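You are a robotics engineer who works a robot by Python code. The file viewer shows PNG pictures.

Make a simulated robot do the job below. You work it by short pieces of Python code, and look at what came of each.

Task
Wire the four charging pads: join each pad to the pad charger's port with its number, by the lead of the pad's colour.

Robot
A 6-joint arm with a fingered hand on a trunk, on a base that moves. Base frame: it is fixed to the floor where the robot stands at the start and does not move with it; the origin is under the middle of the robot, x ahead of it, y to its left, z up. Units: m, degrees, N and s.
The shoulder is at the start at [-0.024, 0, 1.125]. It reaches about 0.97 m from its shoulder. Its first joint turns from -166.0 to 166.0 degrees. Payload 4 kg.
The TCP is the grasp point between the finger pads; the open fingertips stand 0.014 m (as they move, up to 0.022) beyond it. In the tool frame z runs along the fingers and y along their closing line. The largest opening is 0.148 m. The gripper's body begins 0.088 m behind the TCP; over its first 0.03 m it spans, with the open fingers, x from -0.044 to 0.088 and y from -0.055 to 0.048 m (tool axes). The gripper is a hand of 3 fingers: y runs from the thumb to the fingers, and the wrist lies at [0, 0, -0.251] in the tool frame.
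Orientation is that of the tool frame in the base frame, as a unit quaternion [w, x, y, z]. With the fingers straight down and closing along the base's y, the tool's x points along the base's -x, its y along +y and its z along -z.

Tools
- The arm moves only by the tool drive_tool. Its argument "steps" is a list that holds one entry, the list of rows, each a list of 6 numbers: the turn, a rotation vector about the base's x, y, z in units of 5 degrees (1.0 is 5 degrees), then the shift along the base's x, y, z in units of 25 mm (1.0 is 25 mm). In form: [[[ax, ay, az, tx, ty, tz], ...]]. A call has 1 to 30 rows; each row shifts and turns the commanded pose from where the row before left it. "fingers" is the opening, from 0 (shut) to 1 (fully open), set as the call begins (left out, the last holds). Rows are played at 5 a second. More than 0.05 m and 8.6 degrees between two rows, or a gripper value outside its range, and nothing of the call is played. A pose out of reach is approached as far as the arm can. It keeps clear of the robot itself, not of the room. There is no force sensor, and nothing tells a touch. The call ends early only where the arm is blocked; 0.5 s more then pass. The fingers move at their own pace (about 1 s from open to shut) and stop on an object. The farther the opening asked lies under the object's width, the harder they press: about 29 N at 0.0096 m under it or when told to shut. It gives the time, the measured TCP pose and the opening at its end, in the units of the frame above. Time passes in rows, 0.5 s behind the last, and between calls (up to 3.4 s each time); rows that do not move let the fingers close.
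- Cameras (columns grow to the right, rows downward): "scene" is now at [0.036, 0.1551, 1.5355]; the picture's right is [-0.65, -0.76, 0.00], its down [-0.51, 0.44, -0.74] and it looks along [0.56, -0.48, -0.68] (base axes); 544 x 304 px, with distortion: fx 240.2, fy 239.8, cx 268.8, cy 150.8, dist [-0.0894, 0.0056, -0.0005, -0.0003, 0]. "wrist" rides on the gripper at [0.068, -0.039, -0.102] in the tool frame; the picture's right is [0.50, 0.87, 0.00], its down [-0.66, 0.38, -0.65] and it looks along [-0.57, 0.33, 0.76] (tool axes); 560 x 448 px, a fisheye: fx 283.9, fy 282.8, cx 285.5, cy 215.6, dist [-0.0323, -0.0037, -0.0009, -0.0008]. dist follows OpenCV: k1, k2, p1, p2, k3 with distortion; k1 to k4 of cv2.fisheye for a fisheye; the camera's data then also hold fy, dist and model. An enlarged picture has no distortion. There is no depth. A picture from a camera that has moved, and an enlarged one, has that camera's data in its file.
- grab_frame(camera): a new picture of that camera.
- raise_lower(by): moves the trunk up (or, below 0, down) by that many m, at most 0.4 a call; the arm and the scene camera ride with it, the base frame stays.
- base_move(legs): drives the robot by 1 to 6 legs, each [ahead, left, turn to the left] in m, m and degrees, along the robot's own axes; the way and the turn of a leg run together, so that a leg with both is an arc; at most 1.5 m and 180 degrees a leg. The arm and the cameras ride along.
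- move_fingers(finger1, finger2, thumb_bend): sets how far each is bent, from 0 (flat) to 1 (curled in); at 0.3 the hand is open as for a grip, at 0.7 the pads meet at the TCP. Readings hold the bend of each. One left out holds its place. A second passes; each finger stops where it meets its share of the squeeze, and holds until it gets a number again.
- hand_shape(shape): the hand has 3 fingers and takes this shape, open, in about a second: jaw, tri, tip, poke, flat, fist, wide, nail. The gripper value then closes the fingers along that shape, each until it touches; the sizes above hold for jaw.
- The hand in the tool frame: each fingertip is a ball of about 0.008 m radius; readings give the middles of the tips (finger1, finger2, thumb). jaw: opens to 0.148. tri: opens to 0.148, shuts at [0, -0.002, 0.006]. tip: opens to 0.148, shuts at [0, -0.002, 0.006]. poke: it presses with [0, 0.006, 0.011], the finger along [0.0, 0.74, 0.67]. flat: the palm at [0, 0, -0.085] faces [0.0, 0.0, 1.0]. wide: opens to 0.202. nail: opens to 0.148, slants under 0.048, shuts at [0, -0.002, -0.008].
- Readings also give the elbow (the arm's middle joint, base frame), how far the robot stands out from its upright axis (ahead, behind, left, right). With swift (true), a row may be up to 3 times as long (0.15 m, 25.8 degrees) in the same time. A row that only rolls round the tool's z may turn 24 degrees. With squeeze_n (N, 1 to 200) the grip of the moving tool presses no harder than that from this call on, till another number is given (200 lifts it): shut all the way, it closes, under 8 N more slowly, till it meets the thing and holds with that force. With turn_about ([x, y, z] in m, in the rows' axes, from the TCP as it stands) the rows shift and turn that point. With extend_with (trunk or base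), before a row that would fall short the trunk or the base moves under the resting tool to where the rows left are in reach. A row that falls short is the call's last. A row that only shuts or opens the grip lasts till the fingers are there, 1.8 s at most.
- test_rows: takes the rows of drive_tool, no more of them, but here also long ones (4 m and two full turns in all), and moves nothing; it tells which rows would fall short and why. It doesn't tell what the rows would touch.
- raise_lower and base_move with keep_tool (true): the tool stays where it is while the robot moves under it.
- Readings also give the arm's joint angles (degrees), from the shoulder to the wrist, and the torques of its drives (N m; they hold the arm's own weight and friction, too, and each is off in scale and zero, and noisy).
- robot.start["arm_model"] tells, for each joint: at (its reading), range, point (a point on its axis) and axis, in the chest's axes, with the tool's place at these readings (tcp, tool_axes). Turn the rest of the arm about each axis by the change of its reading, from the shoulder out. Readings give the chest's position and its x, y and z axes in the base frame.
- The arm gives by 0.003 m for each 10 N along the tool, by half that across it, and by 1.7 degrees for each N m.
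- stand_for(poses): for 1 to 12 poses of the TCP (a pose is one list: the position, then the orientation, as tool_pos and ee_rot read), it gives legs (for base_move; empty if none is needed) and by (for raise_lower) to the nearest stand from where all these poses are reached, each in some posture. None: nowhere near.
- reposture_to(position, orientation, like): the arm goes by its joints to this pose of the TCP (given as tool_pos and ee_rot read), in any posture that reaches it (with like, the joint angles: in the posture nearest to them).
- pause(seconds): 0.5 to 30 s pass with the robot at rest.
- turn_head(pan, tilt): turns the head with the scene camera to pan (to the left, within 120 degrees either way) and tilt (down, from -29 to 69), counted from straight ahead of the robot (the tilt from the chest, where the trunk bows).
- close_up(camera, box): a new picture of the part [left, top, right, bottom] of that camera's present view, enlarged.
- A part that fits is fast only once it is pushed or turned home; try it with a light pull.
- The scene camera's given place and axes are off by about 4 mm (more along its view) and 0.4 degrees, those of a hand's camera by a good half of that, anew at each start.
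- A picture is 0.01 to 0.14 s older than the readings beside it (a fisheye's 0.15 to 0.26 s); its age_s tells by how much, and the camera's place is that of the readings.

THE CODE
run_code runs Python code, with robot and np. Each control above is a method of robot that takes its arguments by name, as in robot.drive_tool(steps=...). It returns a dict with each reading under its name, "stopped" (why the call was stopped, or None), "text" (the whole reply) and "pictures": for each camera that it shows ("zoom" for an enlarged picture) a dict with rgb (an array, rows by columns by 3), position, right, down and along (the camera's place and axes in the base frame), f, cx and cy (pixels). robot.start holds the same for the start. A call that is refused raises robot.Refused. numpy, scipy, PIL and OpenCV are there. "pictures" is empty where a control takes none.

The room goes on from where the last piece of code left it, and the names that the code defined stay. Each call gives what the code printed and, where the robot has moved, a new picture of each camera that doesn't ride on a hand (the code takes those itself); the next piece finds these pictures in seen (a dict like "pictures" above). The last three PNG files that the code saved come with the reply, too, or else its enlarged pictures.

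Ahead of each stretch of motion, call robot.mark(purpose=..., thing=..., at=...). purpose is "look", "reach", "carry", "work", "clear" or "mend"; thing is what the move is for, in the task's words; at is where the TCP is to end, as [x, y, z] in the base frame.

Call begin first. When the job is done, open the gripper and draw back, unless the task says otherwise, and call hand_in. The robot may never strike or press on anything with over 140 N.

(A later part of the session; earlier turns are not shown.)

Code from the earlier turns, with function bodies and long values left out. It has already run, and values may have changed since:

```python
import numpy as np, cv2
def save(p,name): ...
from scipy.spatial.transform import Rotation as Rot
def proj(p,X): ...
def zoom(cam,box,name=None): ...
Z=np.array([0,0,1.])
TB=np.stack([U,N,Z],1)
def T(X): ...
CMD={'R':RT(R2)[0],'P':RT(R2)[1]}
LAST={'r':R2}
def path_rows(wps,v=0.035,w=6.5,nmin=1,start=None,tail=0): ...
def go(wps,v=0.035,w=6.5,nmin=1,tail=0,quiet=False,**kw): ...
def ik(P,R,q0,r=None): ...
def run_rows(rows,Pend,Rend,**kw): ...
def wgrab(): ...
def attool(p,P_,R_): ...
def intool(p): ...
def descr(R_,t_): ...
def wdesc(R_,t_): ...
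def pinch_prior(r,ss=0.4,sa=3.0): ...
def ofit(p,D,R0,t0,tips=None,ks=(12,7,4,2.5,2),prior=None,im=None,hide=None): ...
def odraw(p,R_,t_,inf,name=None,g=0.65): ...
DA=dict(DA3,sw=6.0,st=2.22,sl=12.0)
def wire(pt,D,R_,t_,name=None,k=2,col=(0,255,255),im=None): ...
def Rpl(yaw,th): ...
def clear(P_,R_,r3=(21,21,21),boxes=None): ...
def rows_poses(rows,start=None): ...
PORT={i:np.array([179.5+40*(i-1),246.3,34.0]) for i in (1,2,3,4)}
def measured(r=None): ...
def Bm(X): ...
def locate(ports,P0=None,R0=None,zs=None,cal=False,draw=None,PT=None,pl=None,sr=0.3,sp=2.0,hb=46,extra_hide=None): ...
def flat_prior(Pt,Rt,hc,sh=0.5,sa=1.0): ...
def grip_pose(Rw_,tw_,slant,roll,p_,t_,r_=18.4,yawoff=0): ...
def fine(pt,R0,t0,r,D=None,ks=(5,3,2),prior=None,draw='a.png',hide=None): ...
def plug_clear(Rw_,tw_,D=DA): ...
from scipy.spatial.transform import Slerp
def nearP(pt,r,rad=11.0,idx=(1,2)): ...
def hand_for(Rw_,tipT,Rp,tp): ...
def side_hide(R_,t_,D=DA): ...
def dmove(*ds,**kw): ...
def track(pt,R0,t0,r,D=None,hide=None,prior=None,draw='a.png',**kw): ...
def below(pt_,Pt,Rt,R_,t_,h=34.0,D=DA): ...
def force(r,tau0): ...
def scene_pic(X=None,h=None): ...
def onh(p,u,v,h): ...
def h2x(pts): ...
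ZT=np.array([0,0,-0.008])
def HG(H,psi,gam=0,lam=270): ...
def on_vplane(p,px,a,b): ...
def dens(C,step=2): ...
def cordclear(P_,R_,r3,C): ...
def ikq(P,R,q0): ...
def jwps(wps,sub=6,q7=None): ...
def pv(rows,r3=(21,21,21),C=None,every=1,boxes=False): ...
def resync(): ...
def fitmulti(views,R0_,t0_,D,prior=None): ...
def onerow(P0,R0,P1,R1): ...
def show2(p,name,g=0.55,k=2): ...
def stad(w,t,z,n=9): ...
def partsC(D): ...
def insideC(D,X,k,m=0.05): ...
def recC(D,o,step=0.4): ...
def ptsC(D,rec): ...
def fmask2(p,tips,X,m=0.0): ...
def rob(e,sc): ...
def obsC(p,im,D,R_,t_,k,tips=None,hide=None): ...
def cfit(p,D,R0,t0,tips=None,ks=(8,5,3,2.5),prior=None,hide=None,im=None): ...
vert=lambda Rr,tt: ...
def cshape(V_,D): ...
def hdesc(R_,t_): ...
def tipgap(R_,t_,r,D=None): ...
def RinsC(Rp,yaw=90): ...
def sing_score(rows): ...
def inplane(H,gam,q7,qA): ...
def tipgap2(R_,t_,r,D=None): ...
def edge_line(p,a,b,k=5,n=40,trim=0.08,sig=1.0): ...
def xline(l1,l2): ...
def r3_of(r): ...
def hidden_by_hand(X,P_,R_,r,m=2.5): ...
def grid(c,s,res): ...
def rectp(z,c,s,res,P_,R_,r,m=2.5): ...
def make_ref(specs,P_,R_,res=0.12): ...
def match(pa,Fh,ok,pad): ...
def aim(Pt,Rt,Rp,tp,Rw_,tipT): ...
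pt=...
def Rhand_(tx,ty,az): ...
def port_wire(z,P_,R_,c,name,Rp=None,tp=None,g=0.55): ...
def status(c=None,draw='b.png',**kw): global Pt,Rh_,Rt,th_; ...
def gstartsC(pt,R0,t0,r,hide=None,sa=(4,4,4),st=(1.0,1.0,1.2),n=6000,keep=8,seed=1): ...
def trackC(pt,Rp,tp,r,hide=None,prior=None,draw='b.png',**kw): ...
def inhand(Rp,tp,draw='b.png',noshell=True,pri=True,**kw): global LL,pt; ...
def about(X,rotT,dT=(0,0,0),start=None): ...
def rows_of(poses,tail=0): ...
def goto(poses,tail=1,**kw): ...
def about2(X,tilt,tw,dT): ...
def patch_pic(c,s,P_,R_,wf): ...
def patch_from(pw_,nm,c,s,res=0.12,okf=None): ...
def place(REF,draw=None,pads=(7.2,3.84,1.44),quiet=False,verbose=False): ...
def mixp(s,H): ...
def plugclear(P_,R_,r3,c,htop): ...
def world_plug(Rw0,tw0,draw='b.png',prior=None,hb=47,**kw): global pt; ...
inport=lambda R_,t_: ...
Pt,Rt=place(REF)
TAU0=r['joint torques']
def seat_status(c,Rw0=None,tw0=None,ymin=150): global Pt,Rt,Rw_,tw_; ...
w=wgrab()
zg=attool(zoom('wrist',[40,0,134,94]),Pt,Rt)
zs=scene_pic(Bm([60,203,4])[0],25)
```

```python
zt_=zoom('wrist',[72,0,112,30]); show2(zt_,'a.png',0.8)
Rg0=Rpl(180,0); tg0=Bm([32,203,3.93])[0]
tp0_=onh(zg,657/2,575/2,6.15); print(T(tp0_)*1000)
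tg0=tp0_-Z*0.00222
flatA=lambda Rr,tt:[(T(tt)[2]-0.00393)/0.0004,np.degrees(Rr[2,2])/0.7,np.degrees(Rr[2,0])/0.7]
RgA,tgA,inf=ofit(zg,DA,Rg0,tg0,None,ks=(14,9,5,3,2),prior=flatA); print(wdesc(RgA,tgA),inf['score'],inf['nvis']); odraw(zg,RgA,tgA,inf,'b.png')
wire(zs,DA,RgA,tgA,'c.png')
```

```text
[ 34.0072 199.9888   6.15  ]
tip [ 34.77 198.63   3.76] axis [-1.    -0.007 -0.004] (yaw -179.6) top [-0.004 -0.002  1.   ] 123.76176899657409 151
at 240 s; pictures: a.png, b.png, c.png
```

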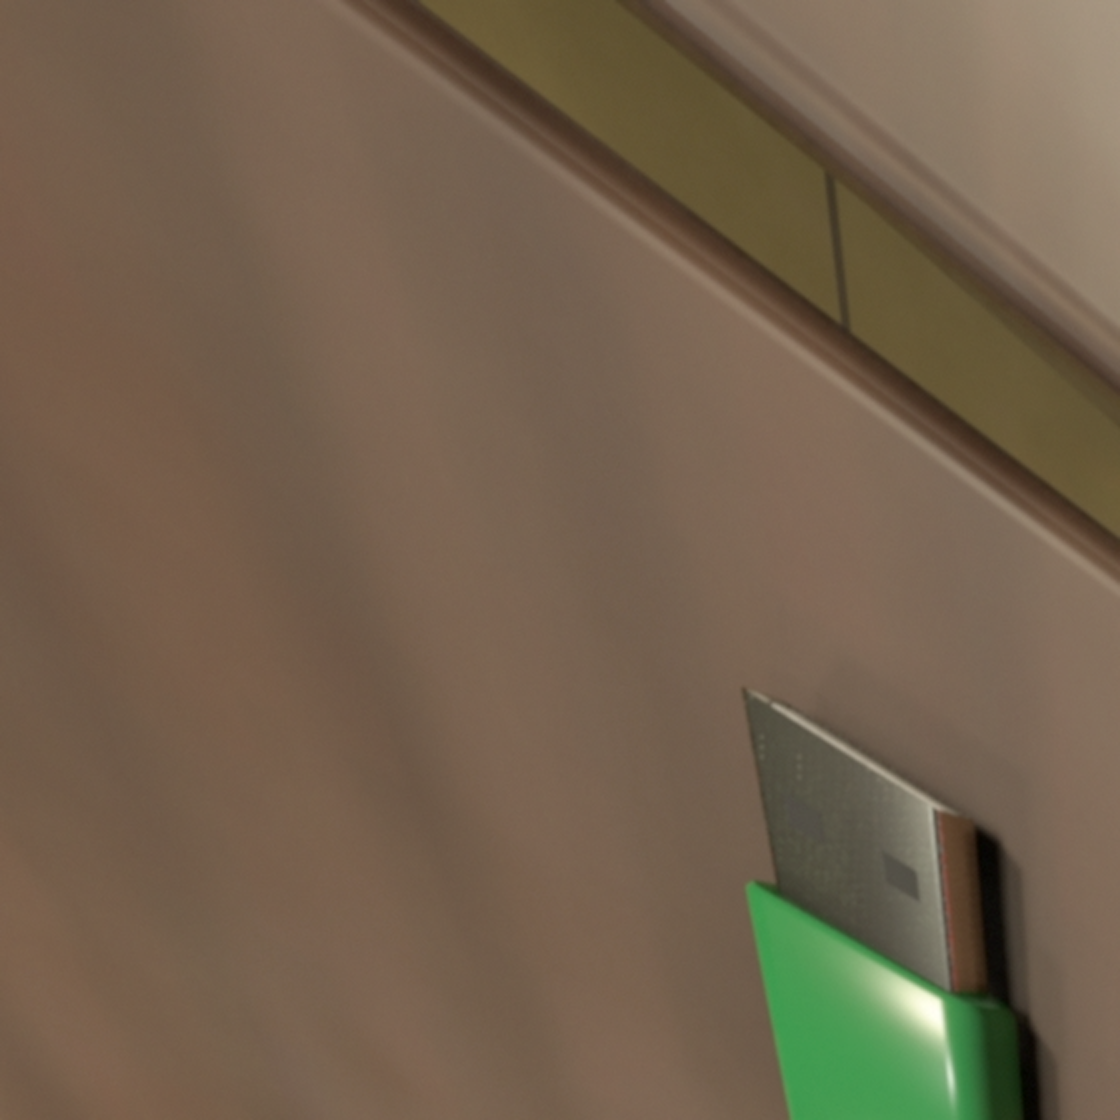

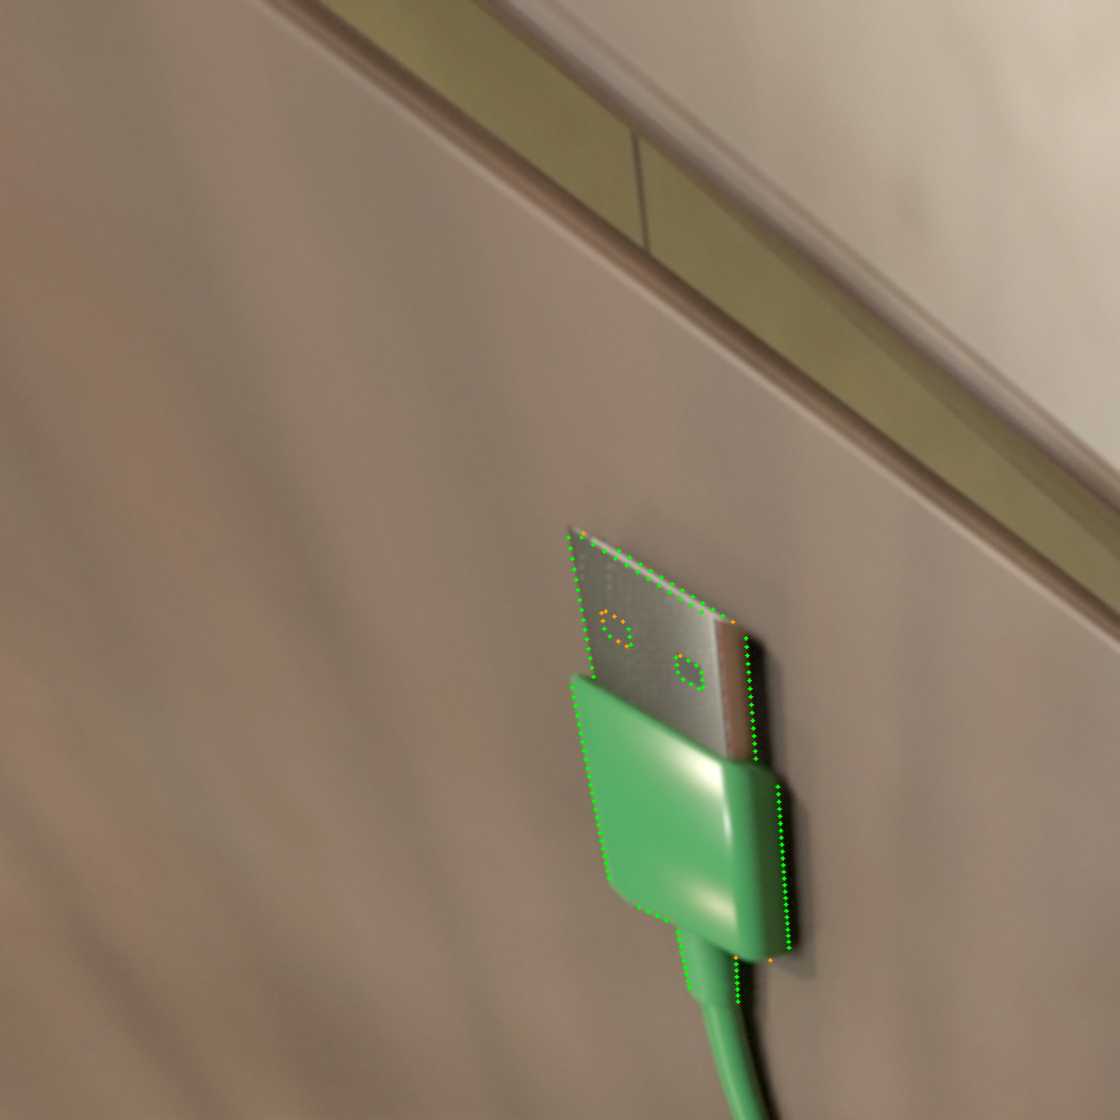

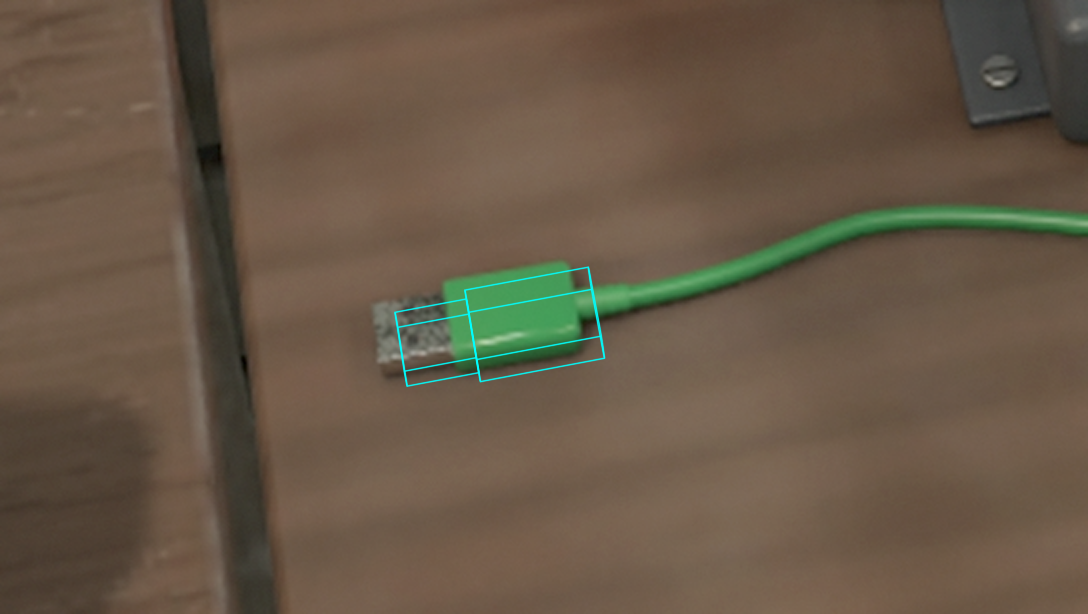

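```python
RgA=Rpl(180.4,0); tgA=Bm([32.3,201,3.93])[0]
H0_=T(CMD['P']+CMD['R']@ZT)*1000; print(H0_)
wps=[HG(H0_+[0,-0.5,14],150,4),HG(H0_+[-2,-12,42],156,5,285),HG([68,262,80],172,12,340)]
rows=[[0.]*6]+path_rows(wps,v=0.02,tail=3)
robot.mark(purpose='clear',thing="red lead's small plug",at=[float(x) for x in wps[-1][0]])
r=run_rows(rows,*wps[-1],fingers=0.17,squeeze_n=200)
w=wgrab(); save(w,'a.png'); zs=scene_pic(Bm([170,270,60])[0],60); show2(zs,'b.png',0.8)
```

```text
[ 78.8113 323.2202  35.4072]
t 242.8 tcp(T) [ 67.755  264.2266  73.6   ] err mm(T) [1.318  1.6577 1.4252] rot err [-0.0675 -0.1    -0.1878] stopped None
 bend [0.68, 0.68, 0.56] tips [[0.0184, 0.009, -0.0076], [-0.0173, 0.0091, -0.0078], [0.0003, -0.0213, -0.0081]] 
 q [-11.3, 48.4, 0.0, 72.8, 12.0, 45.8, -18.9] tau [0.92, -23.53, 0.31, -6.06, 0.11, -0.17, -0.09]
at 243 s; pictures: scene, a.png, b.png
```

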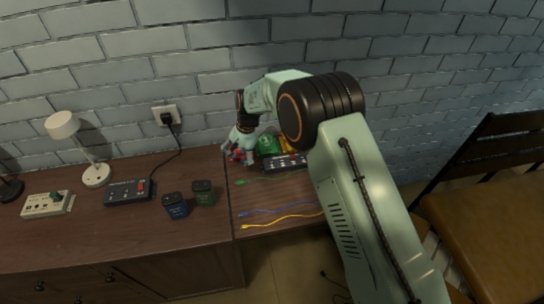

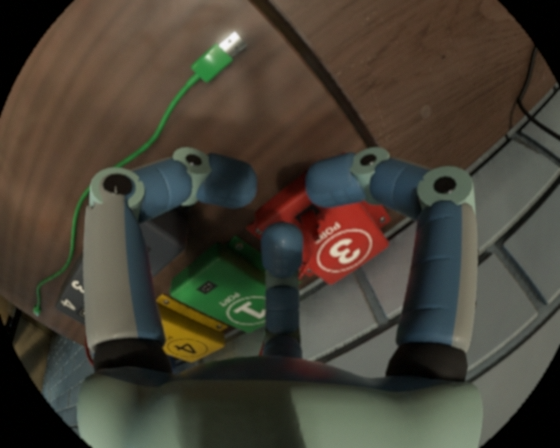

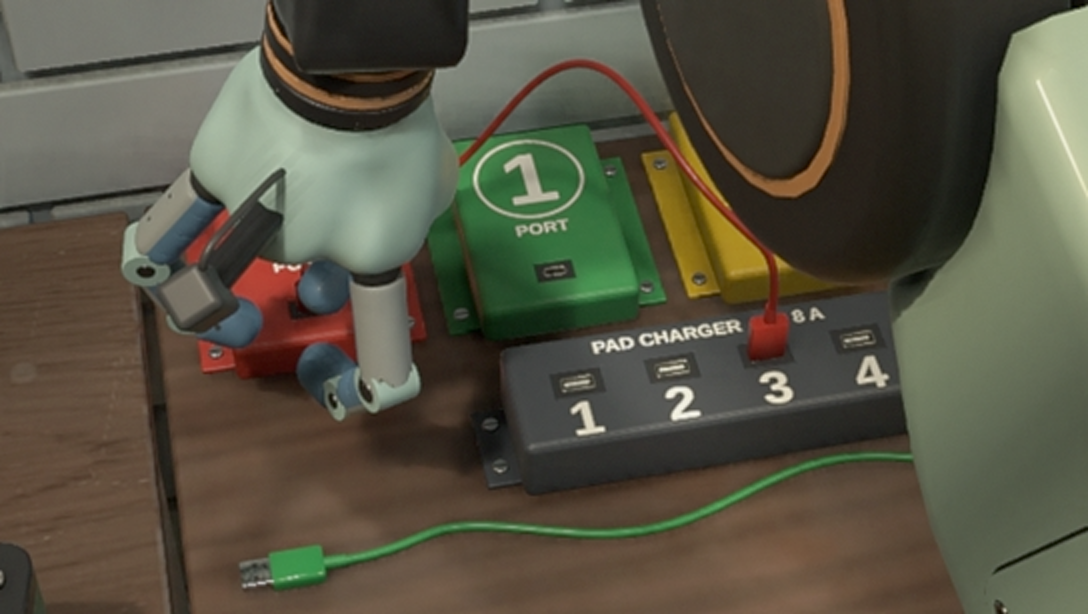

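```python
OFFg=TB@np.array([0.7,-1.0,1.0])/1000
Pg,Rg=grip_pose(RgA,tgA,60,0,-27,5.6,16.4)
pre=(Pg-OFFg+Z*0.010,Rg)
wps=[(pre[0]+TB@np.array([0.004,0.012,0.028]),Slerp([0,1],Rot.from_matrix([CMD['R'],Rg]))(0.75).as_matrix()),pre]
rows=path_rows(wps,v=0.02,tail=3); pv(rows,(20,20,20),None,2,True)
robot.mark(purpose='reach',thing='wide plug of the green lead',at=[float(x) for x in Pg])
r=run_rows(rows,*pre)
def flat_look(Rw0,tw0,off,hc=3.93,draw='a.png',hb=50):
    """a wide plug that lies flat: pose in the tool frame"""
    global pt
    r=LAST['r']; Pm_,Rm_=measured(); Pt=0.5*(CMD['P']+off)+0.5*Pm_; Rp=Rm_.T@Rw0; tp=Rm_.T@(tw0-Pt)
    q=proj(intool(wgrab()),tp-Rp[:,2]*0.019)[0]; q=np.clip(q,hb,[559-hb,447-hb]); pt=intool(zoom('wrist',[q[0]-hb,q[1]-hb,q[0]+hb,q[1]+hb]))
    o=track(pt,Rp,tp,r,prior=flat_prior(Pt,Rm_,hc,0.8,0.6),draw=draw,sa=(1.5,3,1.5),st=(1.8,1.0,1.8))
    print(wdesc(Rm_@o[0],Pt+Rm_@o[1])); return Pt,Rm_,o
Pt,Rt,o=flat_look(RgA,tgA,OFFg)
```

```text
0 [ 66. 256.  76.] (64.5, 38)  {'table': 64.5} [-10.7  48.1   0.   75.   15.6  44.4 -23.1] 
2 [ 58. 225.  58.] (45.1, 38)  {'table': 45.1} [ -8.4  47.5   0.   82.3  31.5  41.9 -42.2] 
4 [ 52. 205.  30.] (16.4, 38)  {'table': 16.4} [ -6.6  50.1   0.   85.1  43.6  42.5 -57.7] 
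6 [ 51. 202.  23.] (9.0, 19)  {'table': 9.0} [ -6.2  51.1   0.   85.2  45.6  42.8 -60.4] 
8 [ 51. 202.  23.] (9.0, 19)  {'table': 9.0} [ -6.2  51.1   0.   85.2  45.6  42.8 -60.4] 
t 244.7 tcp(T) [ 48.4918 202.3927  14.3   ] err mm(T) [ 0.9936  0.2818 -1.4018] rot err [ 0.1886 -0.3925 -0.0105] stopped None
 bend [0.68, 0.68, 0.56] tips [[0.0184, 0.009, -0.0076], [-0.0173, 0.0091, -0.0078], [0.0003, -0.0213, -0.0081]] 
 q [-6.3, 50.8, 0.0, 85.3, 45.1, 42.4, -60.0] tau [0.95, -23.38, 0.66, -4.81, 0.24, 0.07, -0.01]
tip [-0.82 -7.1  18.25] slant 60.54 lean 0.22 roll -0.44 score 120/144
tip [-0.82 -7.1  18.26] slant 60.53 lean 0.22 roll -0.44 score 120/144
tip [-0.82 -7.1  18.25] slant 60.54 lean 0.22 roll -0.44 score 120/144
 tips in plug [[0.8, 29.1, -1.1], [-17.4, 14.2, -28.0], [17.8, 14.2, -28.3]] sd [0.16 0.09 0.26] [0.4 0.5 0.3]
tip [ 33.16 200.86   3.14] axis [-1.    -0.003  0.003] (yaw -179.8) top [0.003 0.004 1.   ]
at 245 s; pictures: scene, a.png
```

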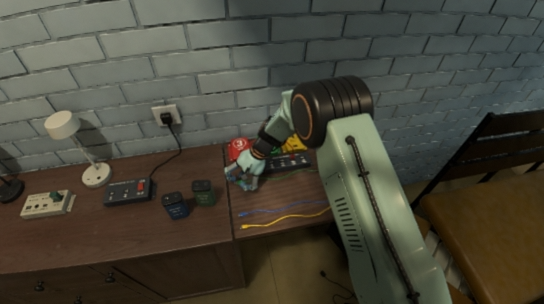

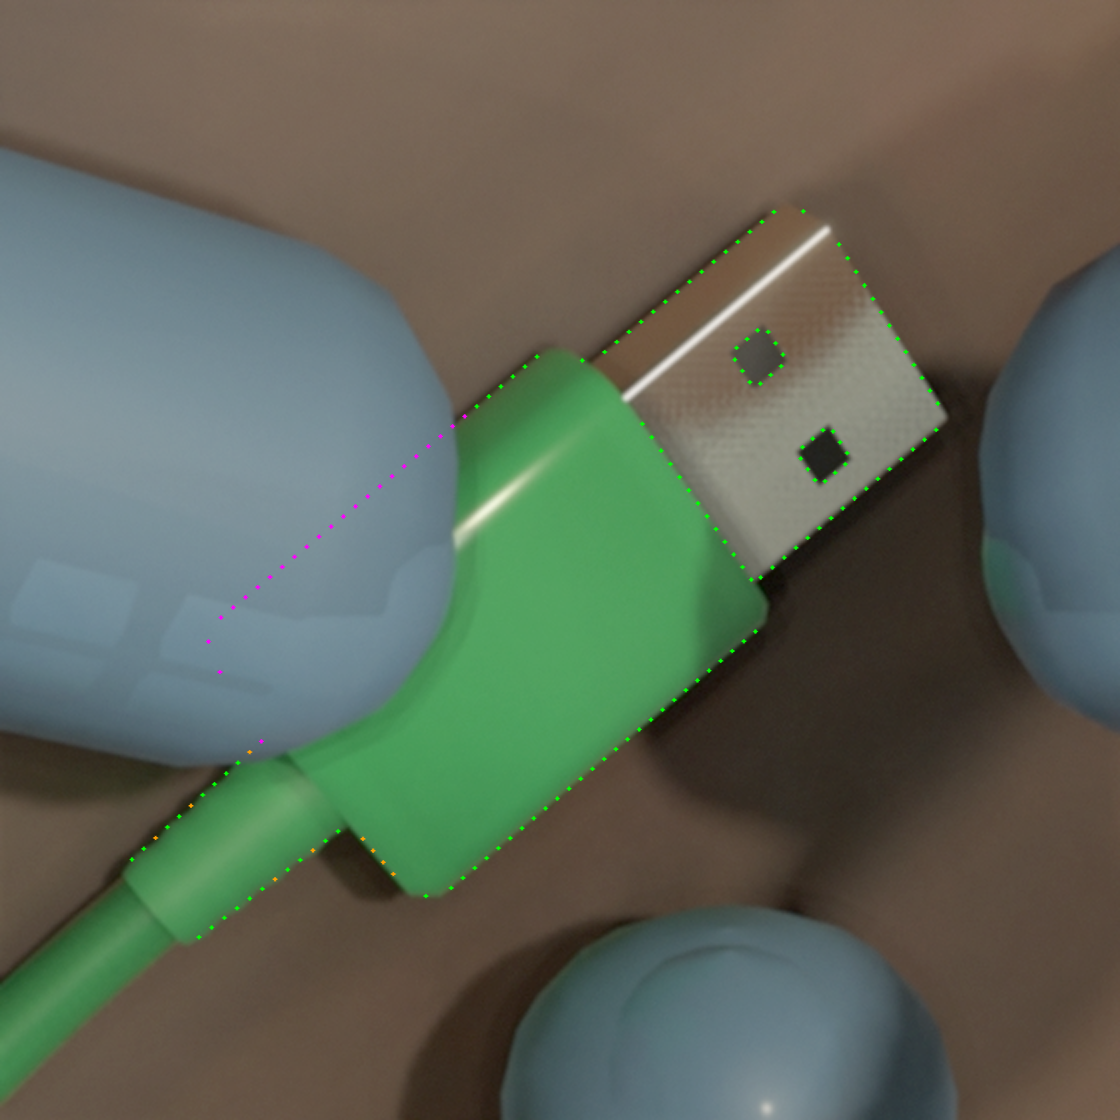

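```python
RgA,tgA=Rt@o[0],Pt+Rt@o[1]
r=dmove([0.4,0,-3.5],[0,0,-4],[0,0,-2.1],tail=1)
Rp,tp=o[0],o[1]+Rt.T@(TB@np.array([-0.4,0,9.6])/1000)
def look_hand(Rp,tp,hide=side_hide,draw='a.png',back=0.017,hb=48,**kw):
    global pt
    r=LAST['r']; q=proj(intool(wgrab()),tp-Rp[:,2]*back)[0]; pt=intool(zoom('wrist',[q[0]-hb,q[1]-hb,q[0]+hb,q[1]+hb]))
    return track(pt,Rp,tp,r,hide=hide,draw=draw,**kw)
o=look_hand(Rp,tp,hide=None,sa=(1.5,1.5,1.5),st=(0.8,0.8,0.8))
```

```text
t 245.7 tcp(T) [ 48.9992 202.4433   7.5   ] err mm(T) [1.101  0.3323 1.3982] rot err [ 0.1881 -0.6575 -0.103 ] stopped None
 bend [0.68, 0.69, 0.56] tips [[0.0184, 0.009, -0.0076], [-0.0174, 0.0112, -0.0081], [0.001, -0.0216, -0.01]] 
 q [-6.3, 51.9, 0.0, 84.9, 45.6, 41.9, -60.5] tau [0.65, -21.42, 0.16, -3.82, 0.03, -0.29, -0.02]
tip [ -0.98 -11.5   10.71] slant 60.54 lean 0.07 roll -1.04 score 114/136
tip [ -0.99 -11.5   10.7 ] slant 60.55 lean 0.06 roll -1.05 score 114/136
tip [ -0.99 -11.5   10.71] slant 60.55 lean 0.06 roll -1.04 score 114/136
 tips in plug [[0.8, 20.3, -1.2], [-19.3, 6.4, -27.5], [18.3, 7.2, -28.9]] sd [0.18 0.11 0.29] [0.6 0.7 0.5]
at 246 s; pictures: scene, a.png
```

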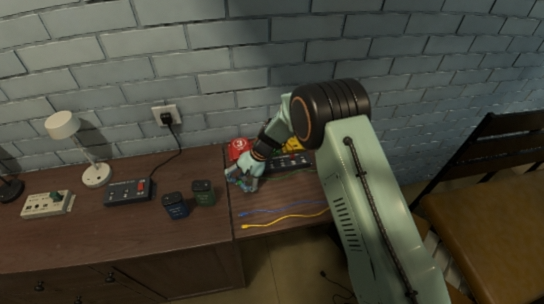

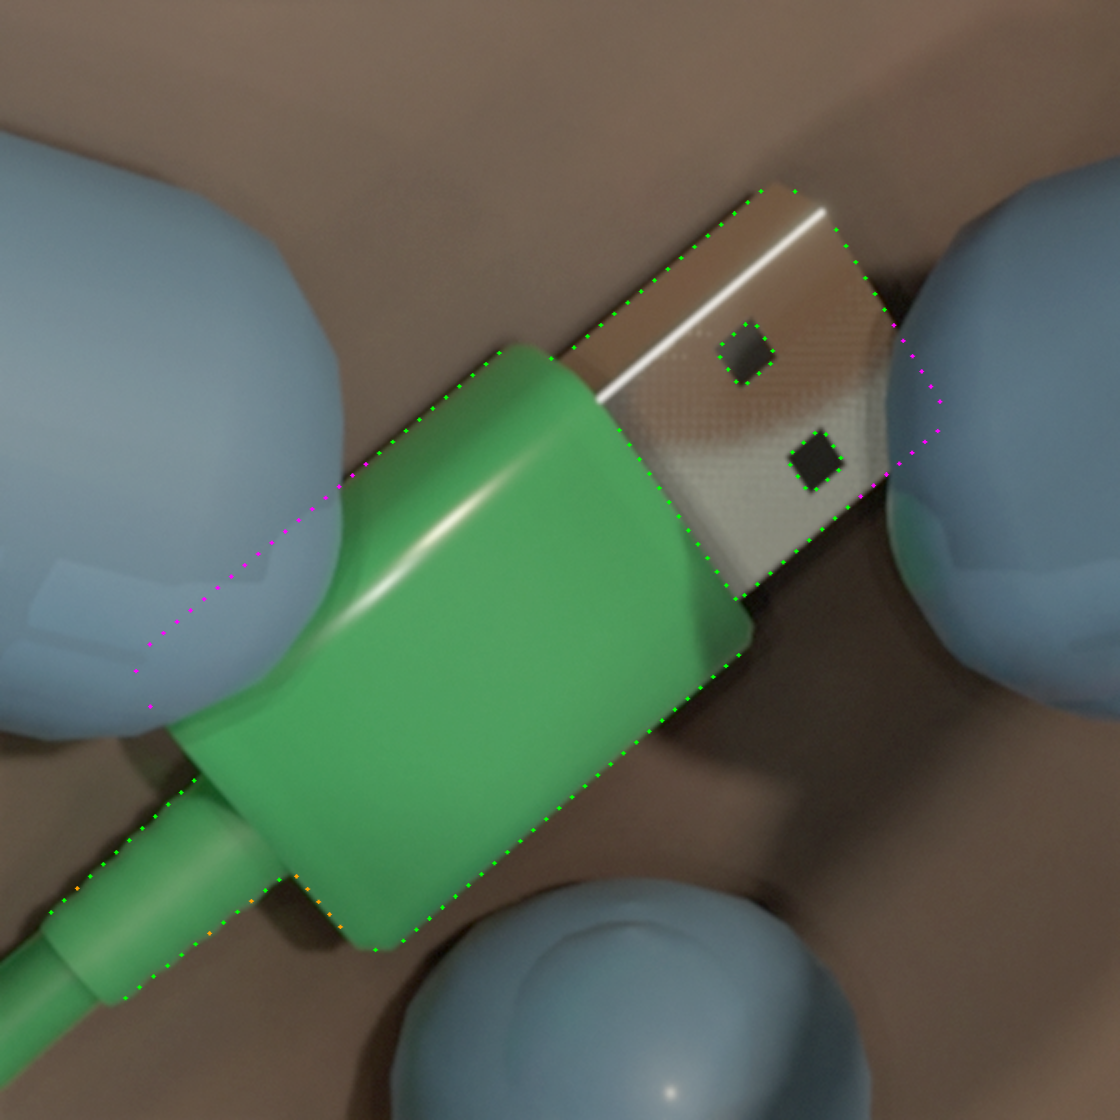

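```python
r=dmove([0,0,0],[0,0,0],[0,0,0],[0,0,0],fingers=0.075,squeeze_n=4.5)
o=look_hand(o[0],o[1],sa=(3,3,3),st=(0.8,0.8,1.0))
```

```text
t 246.8 tcp(T) [ 50.0883 202.9854   5.8   ] err mm(T) [ 2.1901  0.8744 -0.3018] rot err [ 0.1474 -0.1229 -0.0735] stopped None
 bend [0.73, 0.71, 0.59] tips [[0.0113, 0.0063, -0.0102], [-0.0146, 0.0088, -0.0103], [-0.0003, -0.0166, -0.009]] 
 q [-6.2, 52.0, 0.0, 84.9, 46.1, 42.1, -61.1] tau [1.44, -22.56, 0.27, -3.94, 0.23, -0.16, -0.14]
tip [ -0.69 -13.11   9.87] slant 60.00 lean -2.78 roll 0.59 score 50/68
tip [ -0.73 -13.15   9.8 ] slant 60.15 lean -2.85 roll 0.33 score 49/68
tip [ -0.73 -13.15   9.8 ] slant 60.14 lean -2.84 roll 0.34 score 49/68
 tips in plug [[-0.2, 17.3, -10.2], [-14.3, 6.6, -29.3], [14.8, 5.7, -27.5]] sd [0.25 0.13 0.31] [1.  1.  0.7]
at 247 s; pictures: scene, a.png
```

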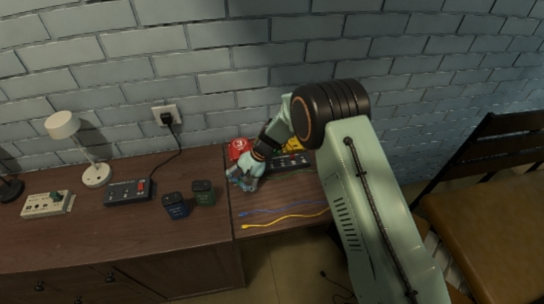

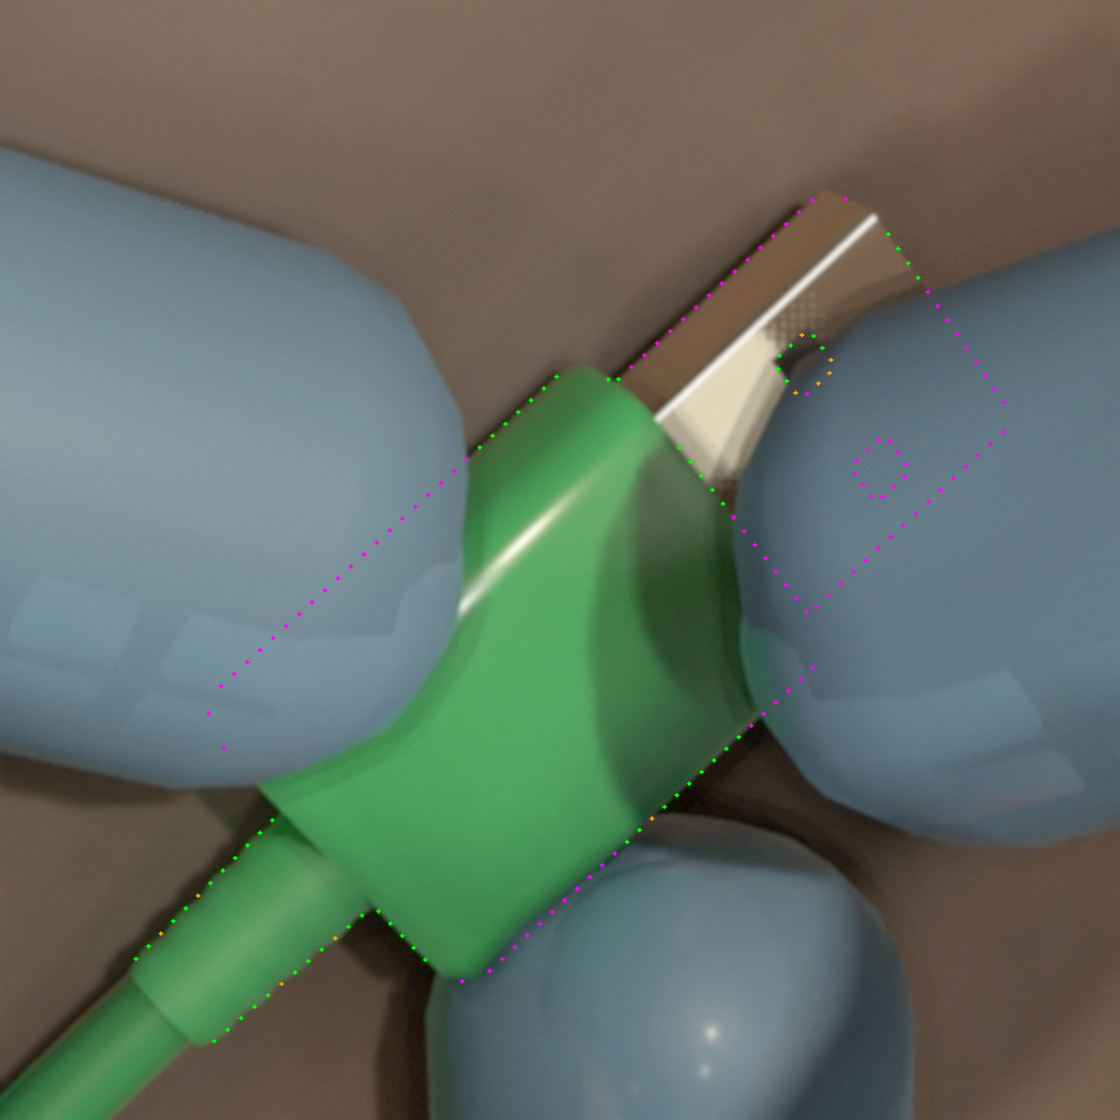

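```python
RpA,tpA=o[0],o[1]
OFFc=np.array([0.7,-1.5,0.9])
def vpose(port,tilt,edge_n,edge_h,Rp,tp,du=0):
    """true hand pose with the plug's low front edge at (edge_n, edge_h) from the port's centre"""
    Rw_=Rpl(90,90-tilt); c=np.array(PORT[port],float); tip=c+[du,edge_n,edge_h]+(Rw_[:,1]@TB)*DA['st']
    return hand_for(Rw_,tip,Rp,tp)
hv=vpose(1,40,-0.5,7,RpA,tpA); hv=(hv[0]-TB@OFFc/1000,hv[1])
P0,R0=CMD['P'],CMD['R']; sl=Slerp([0,1],Rot.from_matrix([R0,hv[1]]))
def via(s,tipT): R_=sl(s).as_matrix(); return Bm(tipT)[0]-R_@tpA,R_
wps=[via(0.02,[33,201,16]),via(0.2,[55,205,36]),via(0.6,[125,226,52]),via(0.92,[172,243,52]),hv]
rows=path_rows(wps,v=0.02,w=7,tail=2); print(len(rows))
q_=np.array(LAST['r']['joint angles'])
for P_,R_ in rows_poses(rows):
    q_,e=ik(P_,R_,q_); print((T(P_+R_@tpA)*1000).round(0),clear(P_,R_,(13,17,17)),plug_clear(R_@RpA,P_+R_@tpA),q_)
print(robot.test_rows(steps=[rows])['text'][:100])
```

```text
19
[ 33. 201.  11.] {'table': 7.5} {} [ -6.3  51.1   0.   85.4  45.1  42.2 -58.8]
[ 38. 202.  20.] {'table': 17.2} {} [ -6.5  49.3   0.   86.4  42.2  41.4 -51.3]
[ 46. 203.  28.] {'table': 25.6} {} [ -6.9  47.7   0.   87.   38.   40.7 -41.3]
[ 55. 205.  34.] {'table': 32.9} {} [ -7.1  46.5   0.   87.1  33.3  40.6 -30.9]
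[ 65. 208.  38.] {'table': 38.0} {} [ -7.2  45.9   0.   86.4  28.5  41.3 -20.5]
[ 76. 212.  41.] {'table': 41.8} {} [ -7.2  45.8   0.   85.1  23.8  42.6 -10.4]
[ 88. 216.  44.] {'table': 45.8} {} [-7.1 45.9  0.  83.5 19.4 44.5 -0.7]
[ 99. 219.  46.] {'table': 49.8} {} [-7.1 46.2  0.  81.5 15.4 47.   8.6]
[111. 222.  49.] {'table': 53.9} {} [-6.9 46.8  0.  79.1 11.9 50.1 17.3]
[122. 226.  51.] {'table': 57.7} {} [-6.7 47.7  0.  76.3  9.  53.6 25.4]
[133. 229.  52.] {'table': 60.1} {} [-6.6 49.1  0.  72.9  6.5 57.5 33.1]
[142. 233.  52.] {'table': 60.7} {} [-6.4 51.   0.  69.   4.5 61.7 40.4]
[152. 236.  52.] {'table': 60.6} {} [-6.1 53.1  0.  64.6  2.9 66.4 47.1]
[162. 240.  52.] {'table': 60.5} {} [-5.8 55.6  0.  59.6  1.7 71.4 53.6]
[171. 243.  50.] {'table': 58.7} {'charger': 14.3} [-5.4 58.7  0.  53.7  0.8 76.7 59.7]
[177. 247.  45.] {'table': 52.6} {'charger': 9.4} [-5.2 62.5  0.  47.   0.3 81.9 65.1]
[179. 249.  42.] {'table': 48.7} {'charger': 6.1} [-5.1 64.6  0.  43.3  0.2 84.5 67.5]
[179. 249.  42.] {'table': 48.7} {'charger': 6.1} [-5.1 64.6  0.  43.3  0.2 84.5 67.5]
[179. 249.  42.] {'table': 48.7} {'charger': 6.1} [-5.1 64.6  0.  43.3  0.2 84.5 67.5]
every row is in reach
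fingertips at the last pose, as now bent (base frame): [[0.766, -0.335, 0.86],
at 247 s; pictures: scene
```

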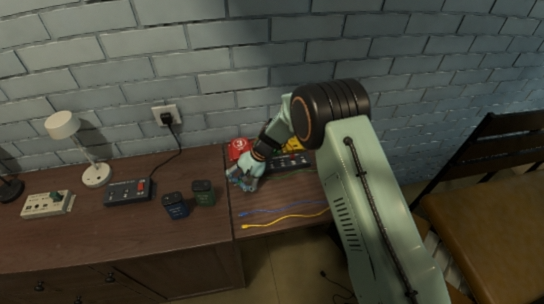

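```python
hv=vpose(1,40,-0.5,10,RpA,tpA); hv=(hv[0]-TB@OFFc/1000,hv[1])
wps=[via(0.02,[33,201,16]),via(0.2,[55,205,36]),via(0.6,[125,226,53]),via(0.92,[172,243,54]),hv]
rows=path_rows(wps,v=0.02,w=7,tail=2)
robot.mark(purpose='carry',thing='wide plug of the green lead to port 1',at=[float(x) for x in hv[0]-Z*0.012])
r=run_rows(rows,*hv)
w=wgrab(); save(w,'c.png')
o=look_hand(RpA,tpA,sa=(8,4,4),st=(1.0,1.0,1.2))
```

```text
t 251.2 tcp(T) [178.7807 240.0301  58.5   ] err mm(T) [ 0.0569 -0.0167  0.2041] rot err [-0.1112 -0.3495  0.0987] stopped None
 bend [0.72, 0.71, 0.59] tips [[0.0121, 0.0073, -0.0093], [-0.0134, 0.0092, -0.0082], [0.0006, -0.0166, -0.008]] 
 q [-5.2, 64.5, 0.0, 42.8, -0.2, 85.3, 67.6] tau [0.74, -27.04, 0.35, -5.92, -0.03, 0.07, -0.12]
tip [ -0.4  -13.74   9.15] slant 64.26 lean -0.91 roll 2.01 score 40/80
tip [ -0.4  -13.74   9.15] slant 64.29 lean -0.91 roll 2.04 score 39/78
tip [ -0.4  -13.74   9.15] slant 64.28 lean -0.91 roll 2.03 score 39/78
 tips in plug [[-1.1, 16.8, -7.7], [-14.9, 6.1, -26.5], [14.5, 6.6, -26.6]] sd [0.37 0.2  0.48] [1.  1.1 0.6]
at 251 s; pictures: scene, c.png, a.png
```

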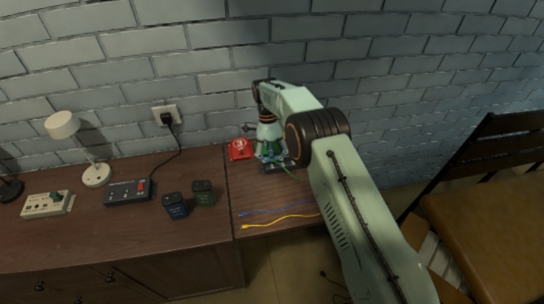

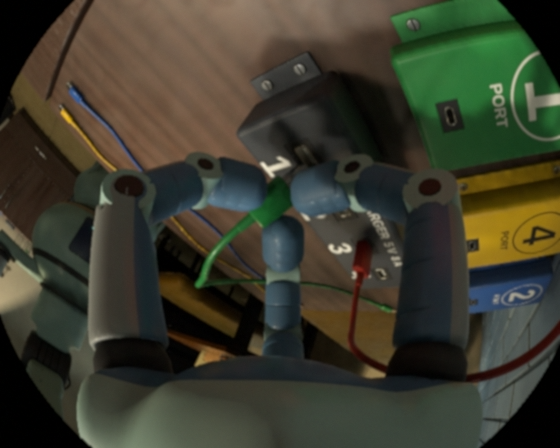

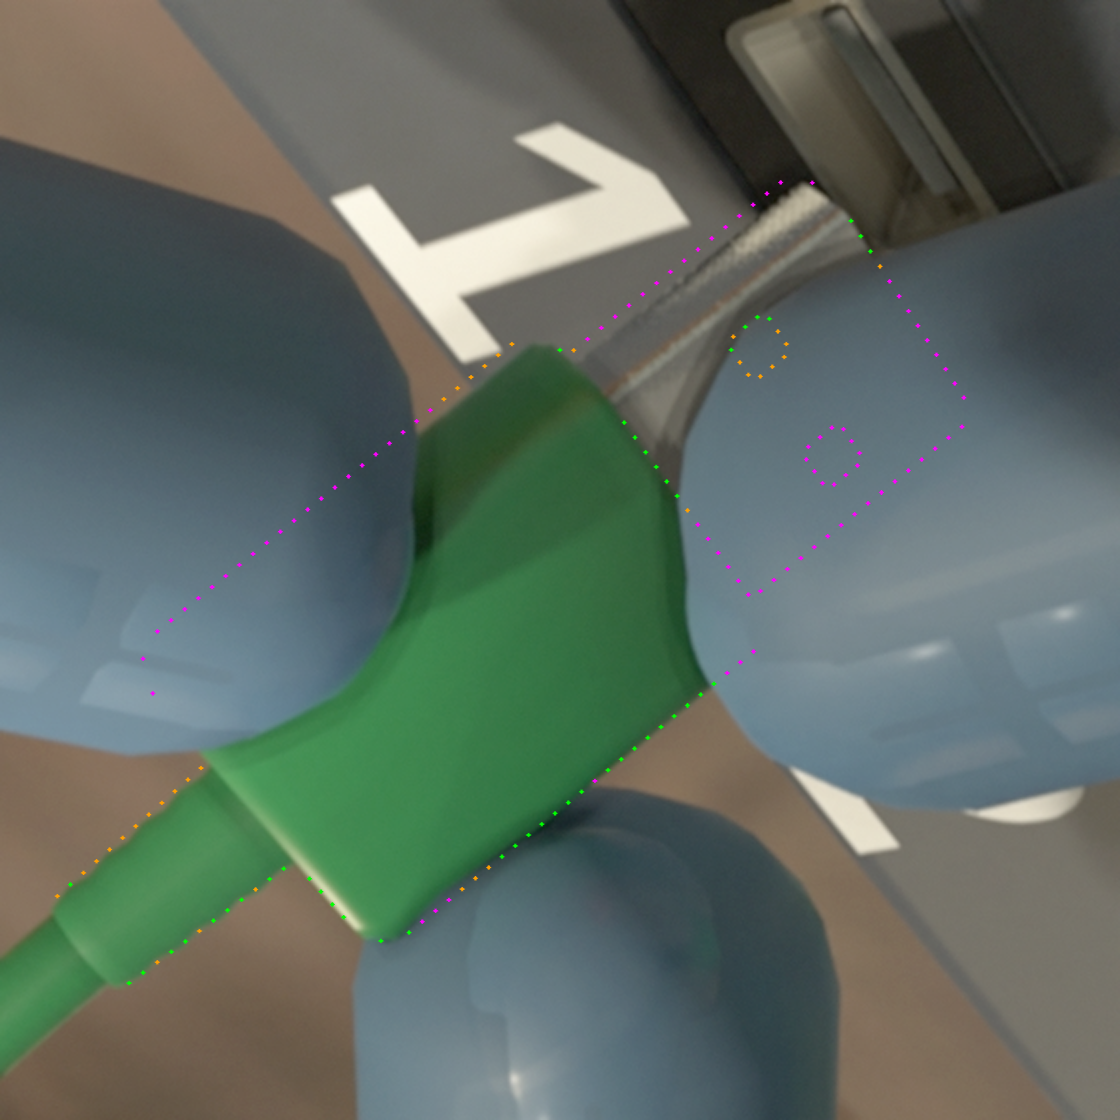

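```python
OBh=dict(body=[(420,432),(470,392),(530,346),(552,348),(575,362),(612,402),(650,455),(680,500),(705,690),(600,778),(500,858),(405,936),(375,940)],shell=[(590,355),(700,268),(798,186),(810,184),(842,210),(868,246)],rel=[(205,778),(130,842),(58,903),(287,866),(210,925),(128,984),(85,958)])
prP=pinch_prior(r,0.6,5.0)
Rp,tp,s=fitmulti([(pt,OBh)],o[0],o[1],DA,prior=lambda R_,t_:[prP(R_,t_)[0]-1.0]); print(s.cost,descr(Rp,tp))
Rp,tp,inf=fine(pt,Rp,tp,r,ks=(4,2.5,2),hide=nearP(pt,r,8.0,(1,)),prior=lambda R_,t_:[prP(R_,t_)[0]-1.0])
Pt,Rt=locate([1,2,4],draw='b.png'); print(wdesc(Rt@Rp,Pt+Rt@tp))
```

```text
4.969758139879167 tip [  0.47 -13.56   9.74] slant 64.29 lean -0.49 roll -3.70
tip [  0.54 -13.38   9.83] slant 63.77 lean -0.06 roll -4.05 score 48/79 sd [0.38 0.16 0.49] [0.9 1.1 0.6]
 tips in plug [[1.5, 17.4, -7.8], [-13.6, 8.1, -26.3], [15.7, 5.5, -26.8]]
locate: true-read [0.36 0.65 0.51] rot [-0.   -0.34  0.34] sd [0.16 0.2  0.32] inl 98/125 true-cmd [0.42 0.64 0.71] 
tip [180.56 249.84  45.22] axis [ 0.051  0.69  -0.722] (yaw 85.7) top [0.064 0.72  0.691]
at 251 s; pictures: a.png, b.png
```

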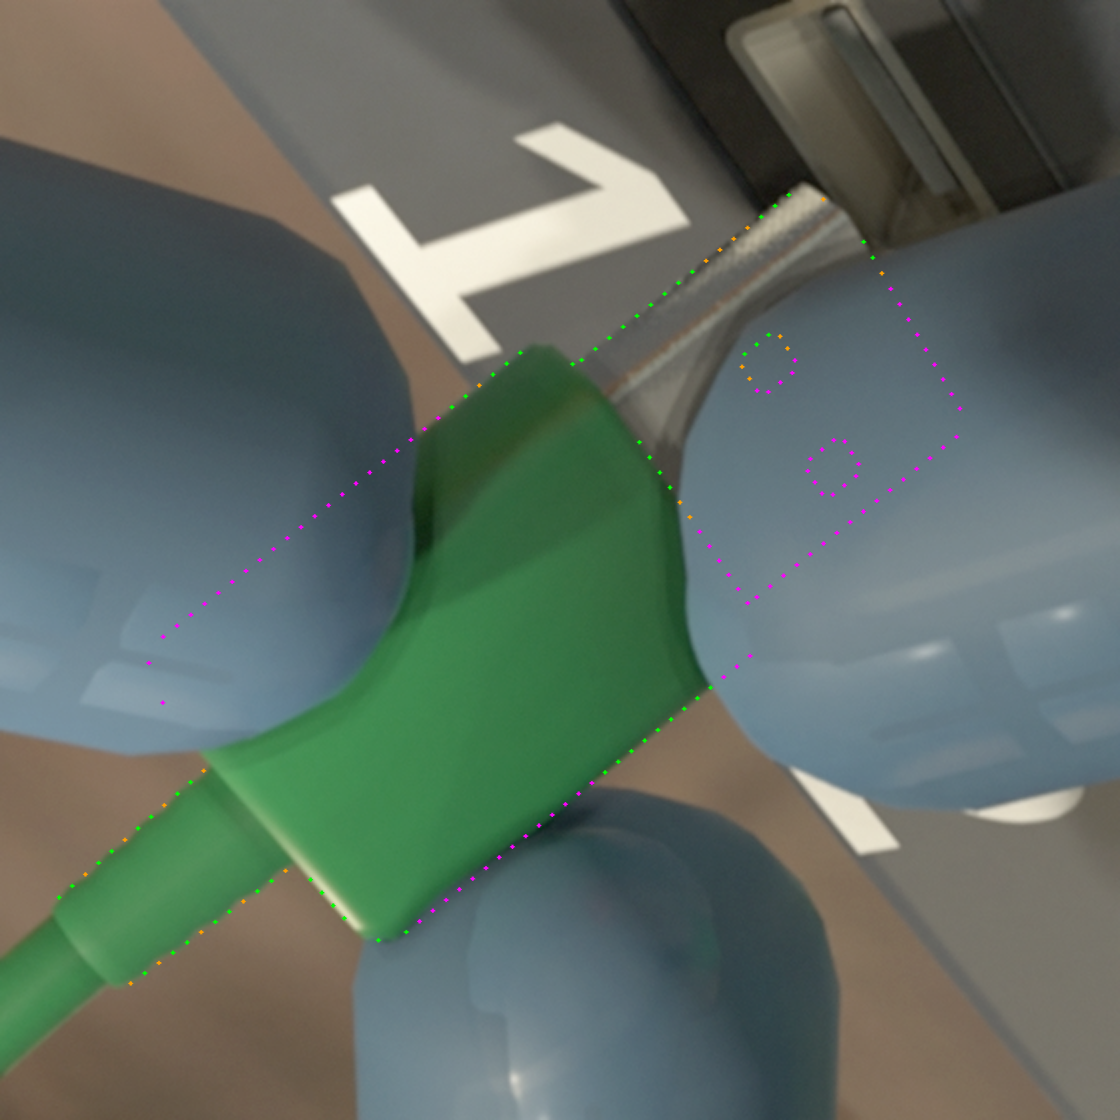

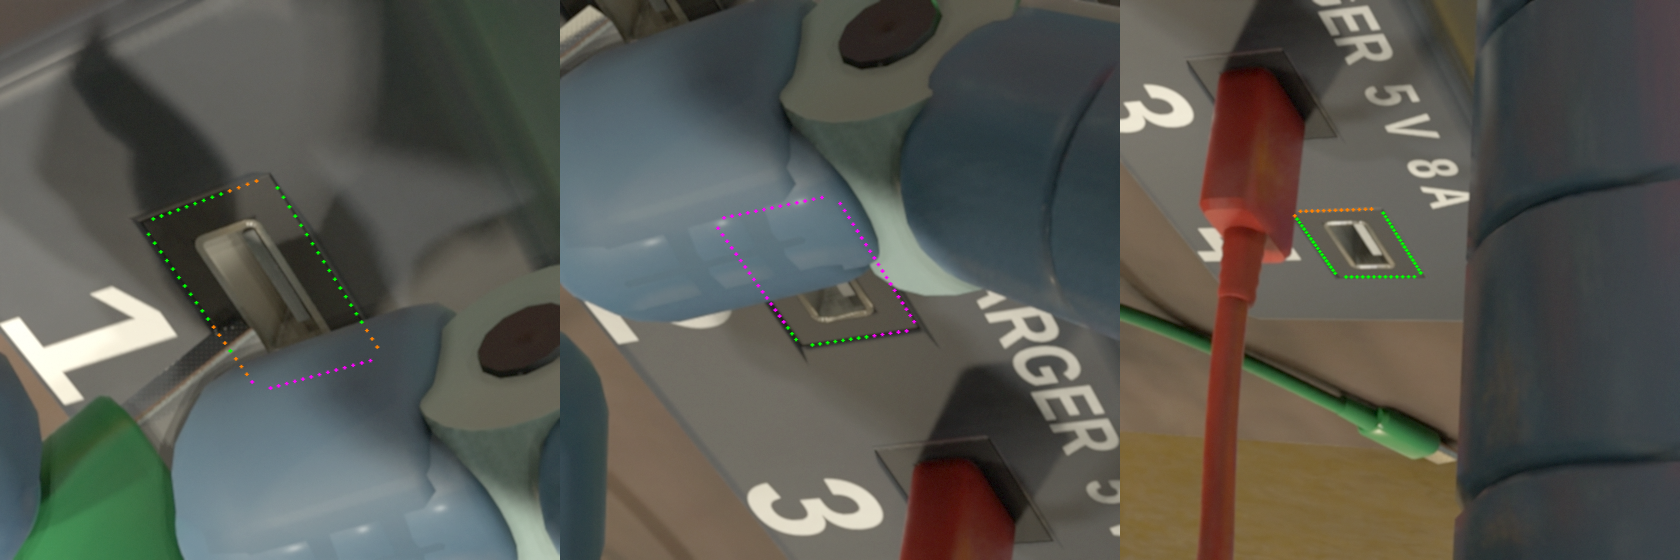

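```python
RpA=Slerp([0,1],Rot.from_matrix([Rp,o[0]]))(0.15).as_matrix(); tpA=tp*0.85+o[1]*0.15
def edge_of(Rw_,tw_,port): 
    e=T(tw_-Rw_[:,1]*DA['st']/1000)*1000-np.array(PORT[port]); x=Rw_[:,0]@TB; x=x*np.sign(x[0]); p=Rw_[:,2]@TB
    return 'low edge %s tilt %.1f edge yaw %.1f edge slope %.1f'%(e.round(2),np.degrees(np.arctan2(p[1],-p[2])),np.degrees(np.arctan2(x[1],x[0])),np.degrees(np.arcsin(x[2])))
def aimA(port,tilt,en,eh,du=0):
    Pg_,Rg_=vpose(port,tilt,en,eh,RpA,tpA,du); return CMD['P']+(Pg_-Pt),Rg_@Rt.T@CMD['R']
g=aimA(1,43.5,-0.7,2.2); print(ik(*g,r['joint angles']),(g[1][:,2]@TB).round(3))
r=go([g],v=0.005,w=3,tail=2)
def statA(port,ports,draw='a.png',deep=False,**kw):
    global Pt,Rt,o,RpA,tpA
    r=LAST['r']; Pt,Rt=locate(ports,draw='b.png'); prP=pinch_prior(r,0.6,5.0)
    def hide(R_,t_):
        def mk(p_):
            h2=nearP(p_,r,8.3,(1,))
            if not deep: return h2
            h1=below(p_,Pt,Rt,R_,t_,PORT[port][2],DA); return lambda q:h1(q)|h2(q)
        return mk
    pri=kw.pop('prior',None) or (lambda R_,t_:[prP(R_,t_)[0]-1.0,prP(R_,t_)[1]])
    o=look_hand(RpA,tpA,hide=hide,draw=draw,prior=pri,**kw); print(wdesc(Rt@o[0],Pt+Rt@o[1])); print(edge_of(Rt@o[0],Pt+Rt@o[1],port),'| force',(force(r,TAU0)@TB).round(1))
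TAU0=r['joint torques']; statA(1,[1,2,4],sa=(3,3,4),st=(0.7,0.7,0.7))
```

```text
(array([-5.5, 64.7,  0. , 44. , -0.9, 84.1, 64.3]), 0.0) [ 0.037 -0.346 -0.938]
t 252.5 tcp(T) [177.9681 237.8994  52.2   ] err mm(T) [-0.5055  0.5604  1.4112] rot err [-0.3286 -0.4369 -0.0975] stopped None
 bend [0.72, 0.71, 0.59] tips [[0.0121, 0.0073, -0.0093], [-0.0134, 0.0092, -0.0082], [0.0006, -0.0166, -0.008]] 
 q [-5.7, 65.2, 0.0, 42.8, -1.2, 85.1, 64.7] tau [1.17, -26.7, 0.24, -6.29, 0.01, 0.18, -0.03]
locate: true-read [ 1.12 -0.17 -1.73] rot [ 0.03 -0.36  0.29] sd [0.28 0.24 0.41] inl 91/136 true-cmd [ 0.61  0.39 -0.31] 
tip [  0.47 -13.46   9.67] slant 64.19 lean -0.17 roll -3.59 score 51/79
tip [  0.44 -13.47   9.63] slant 64.24 lean -0.20 roll -3.67 score 50/79
tip [  0.44 -13.48   9.63] slant 64.23 lean -0.20 roll -3.68 score 50/79
 tips in plug [[1.3, 17.3, -7.7], [-13.6, 8.0, -26.2], [15.6, 5.7, -26.8]] sd [0.32 0.15 0.43] [0.9 1.1 0.6]
tip [179.82 246.95  36.72] axis [ 0.004  0.69  -0.724] (yaw 89.6) top [0.01  0.724 0.69 ]
low edge [ 0.3  -0.96  1.18] tilt 43.6 edge yaw -0.6 edge slope -0.2 | force [0. 0. 0.]
at 253 s; pictures: scene, b.png, a.png
```

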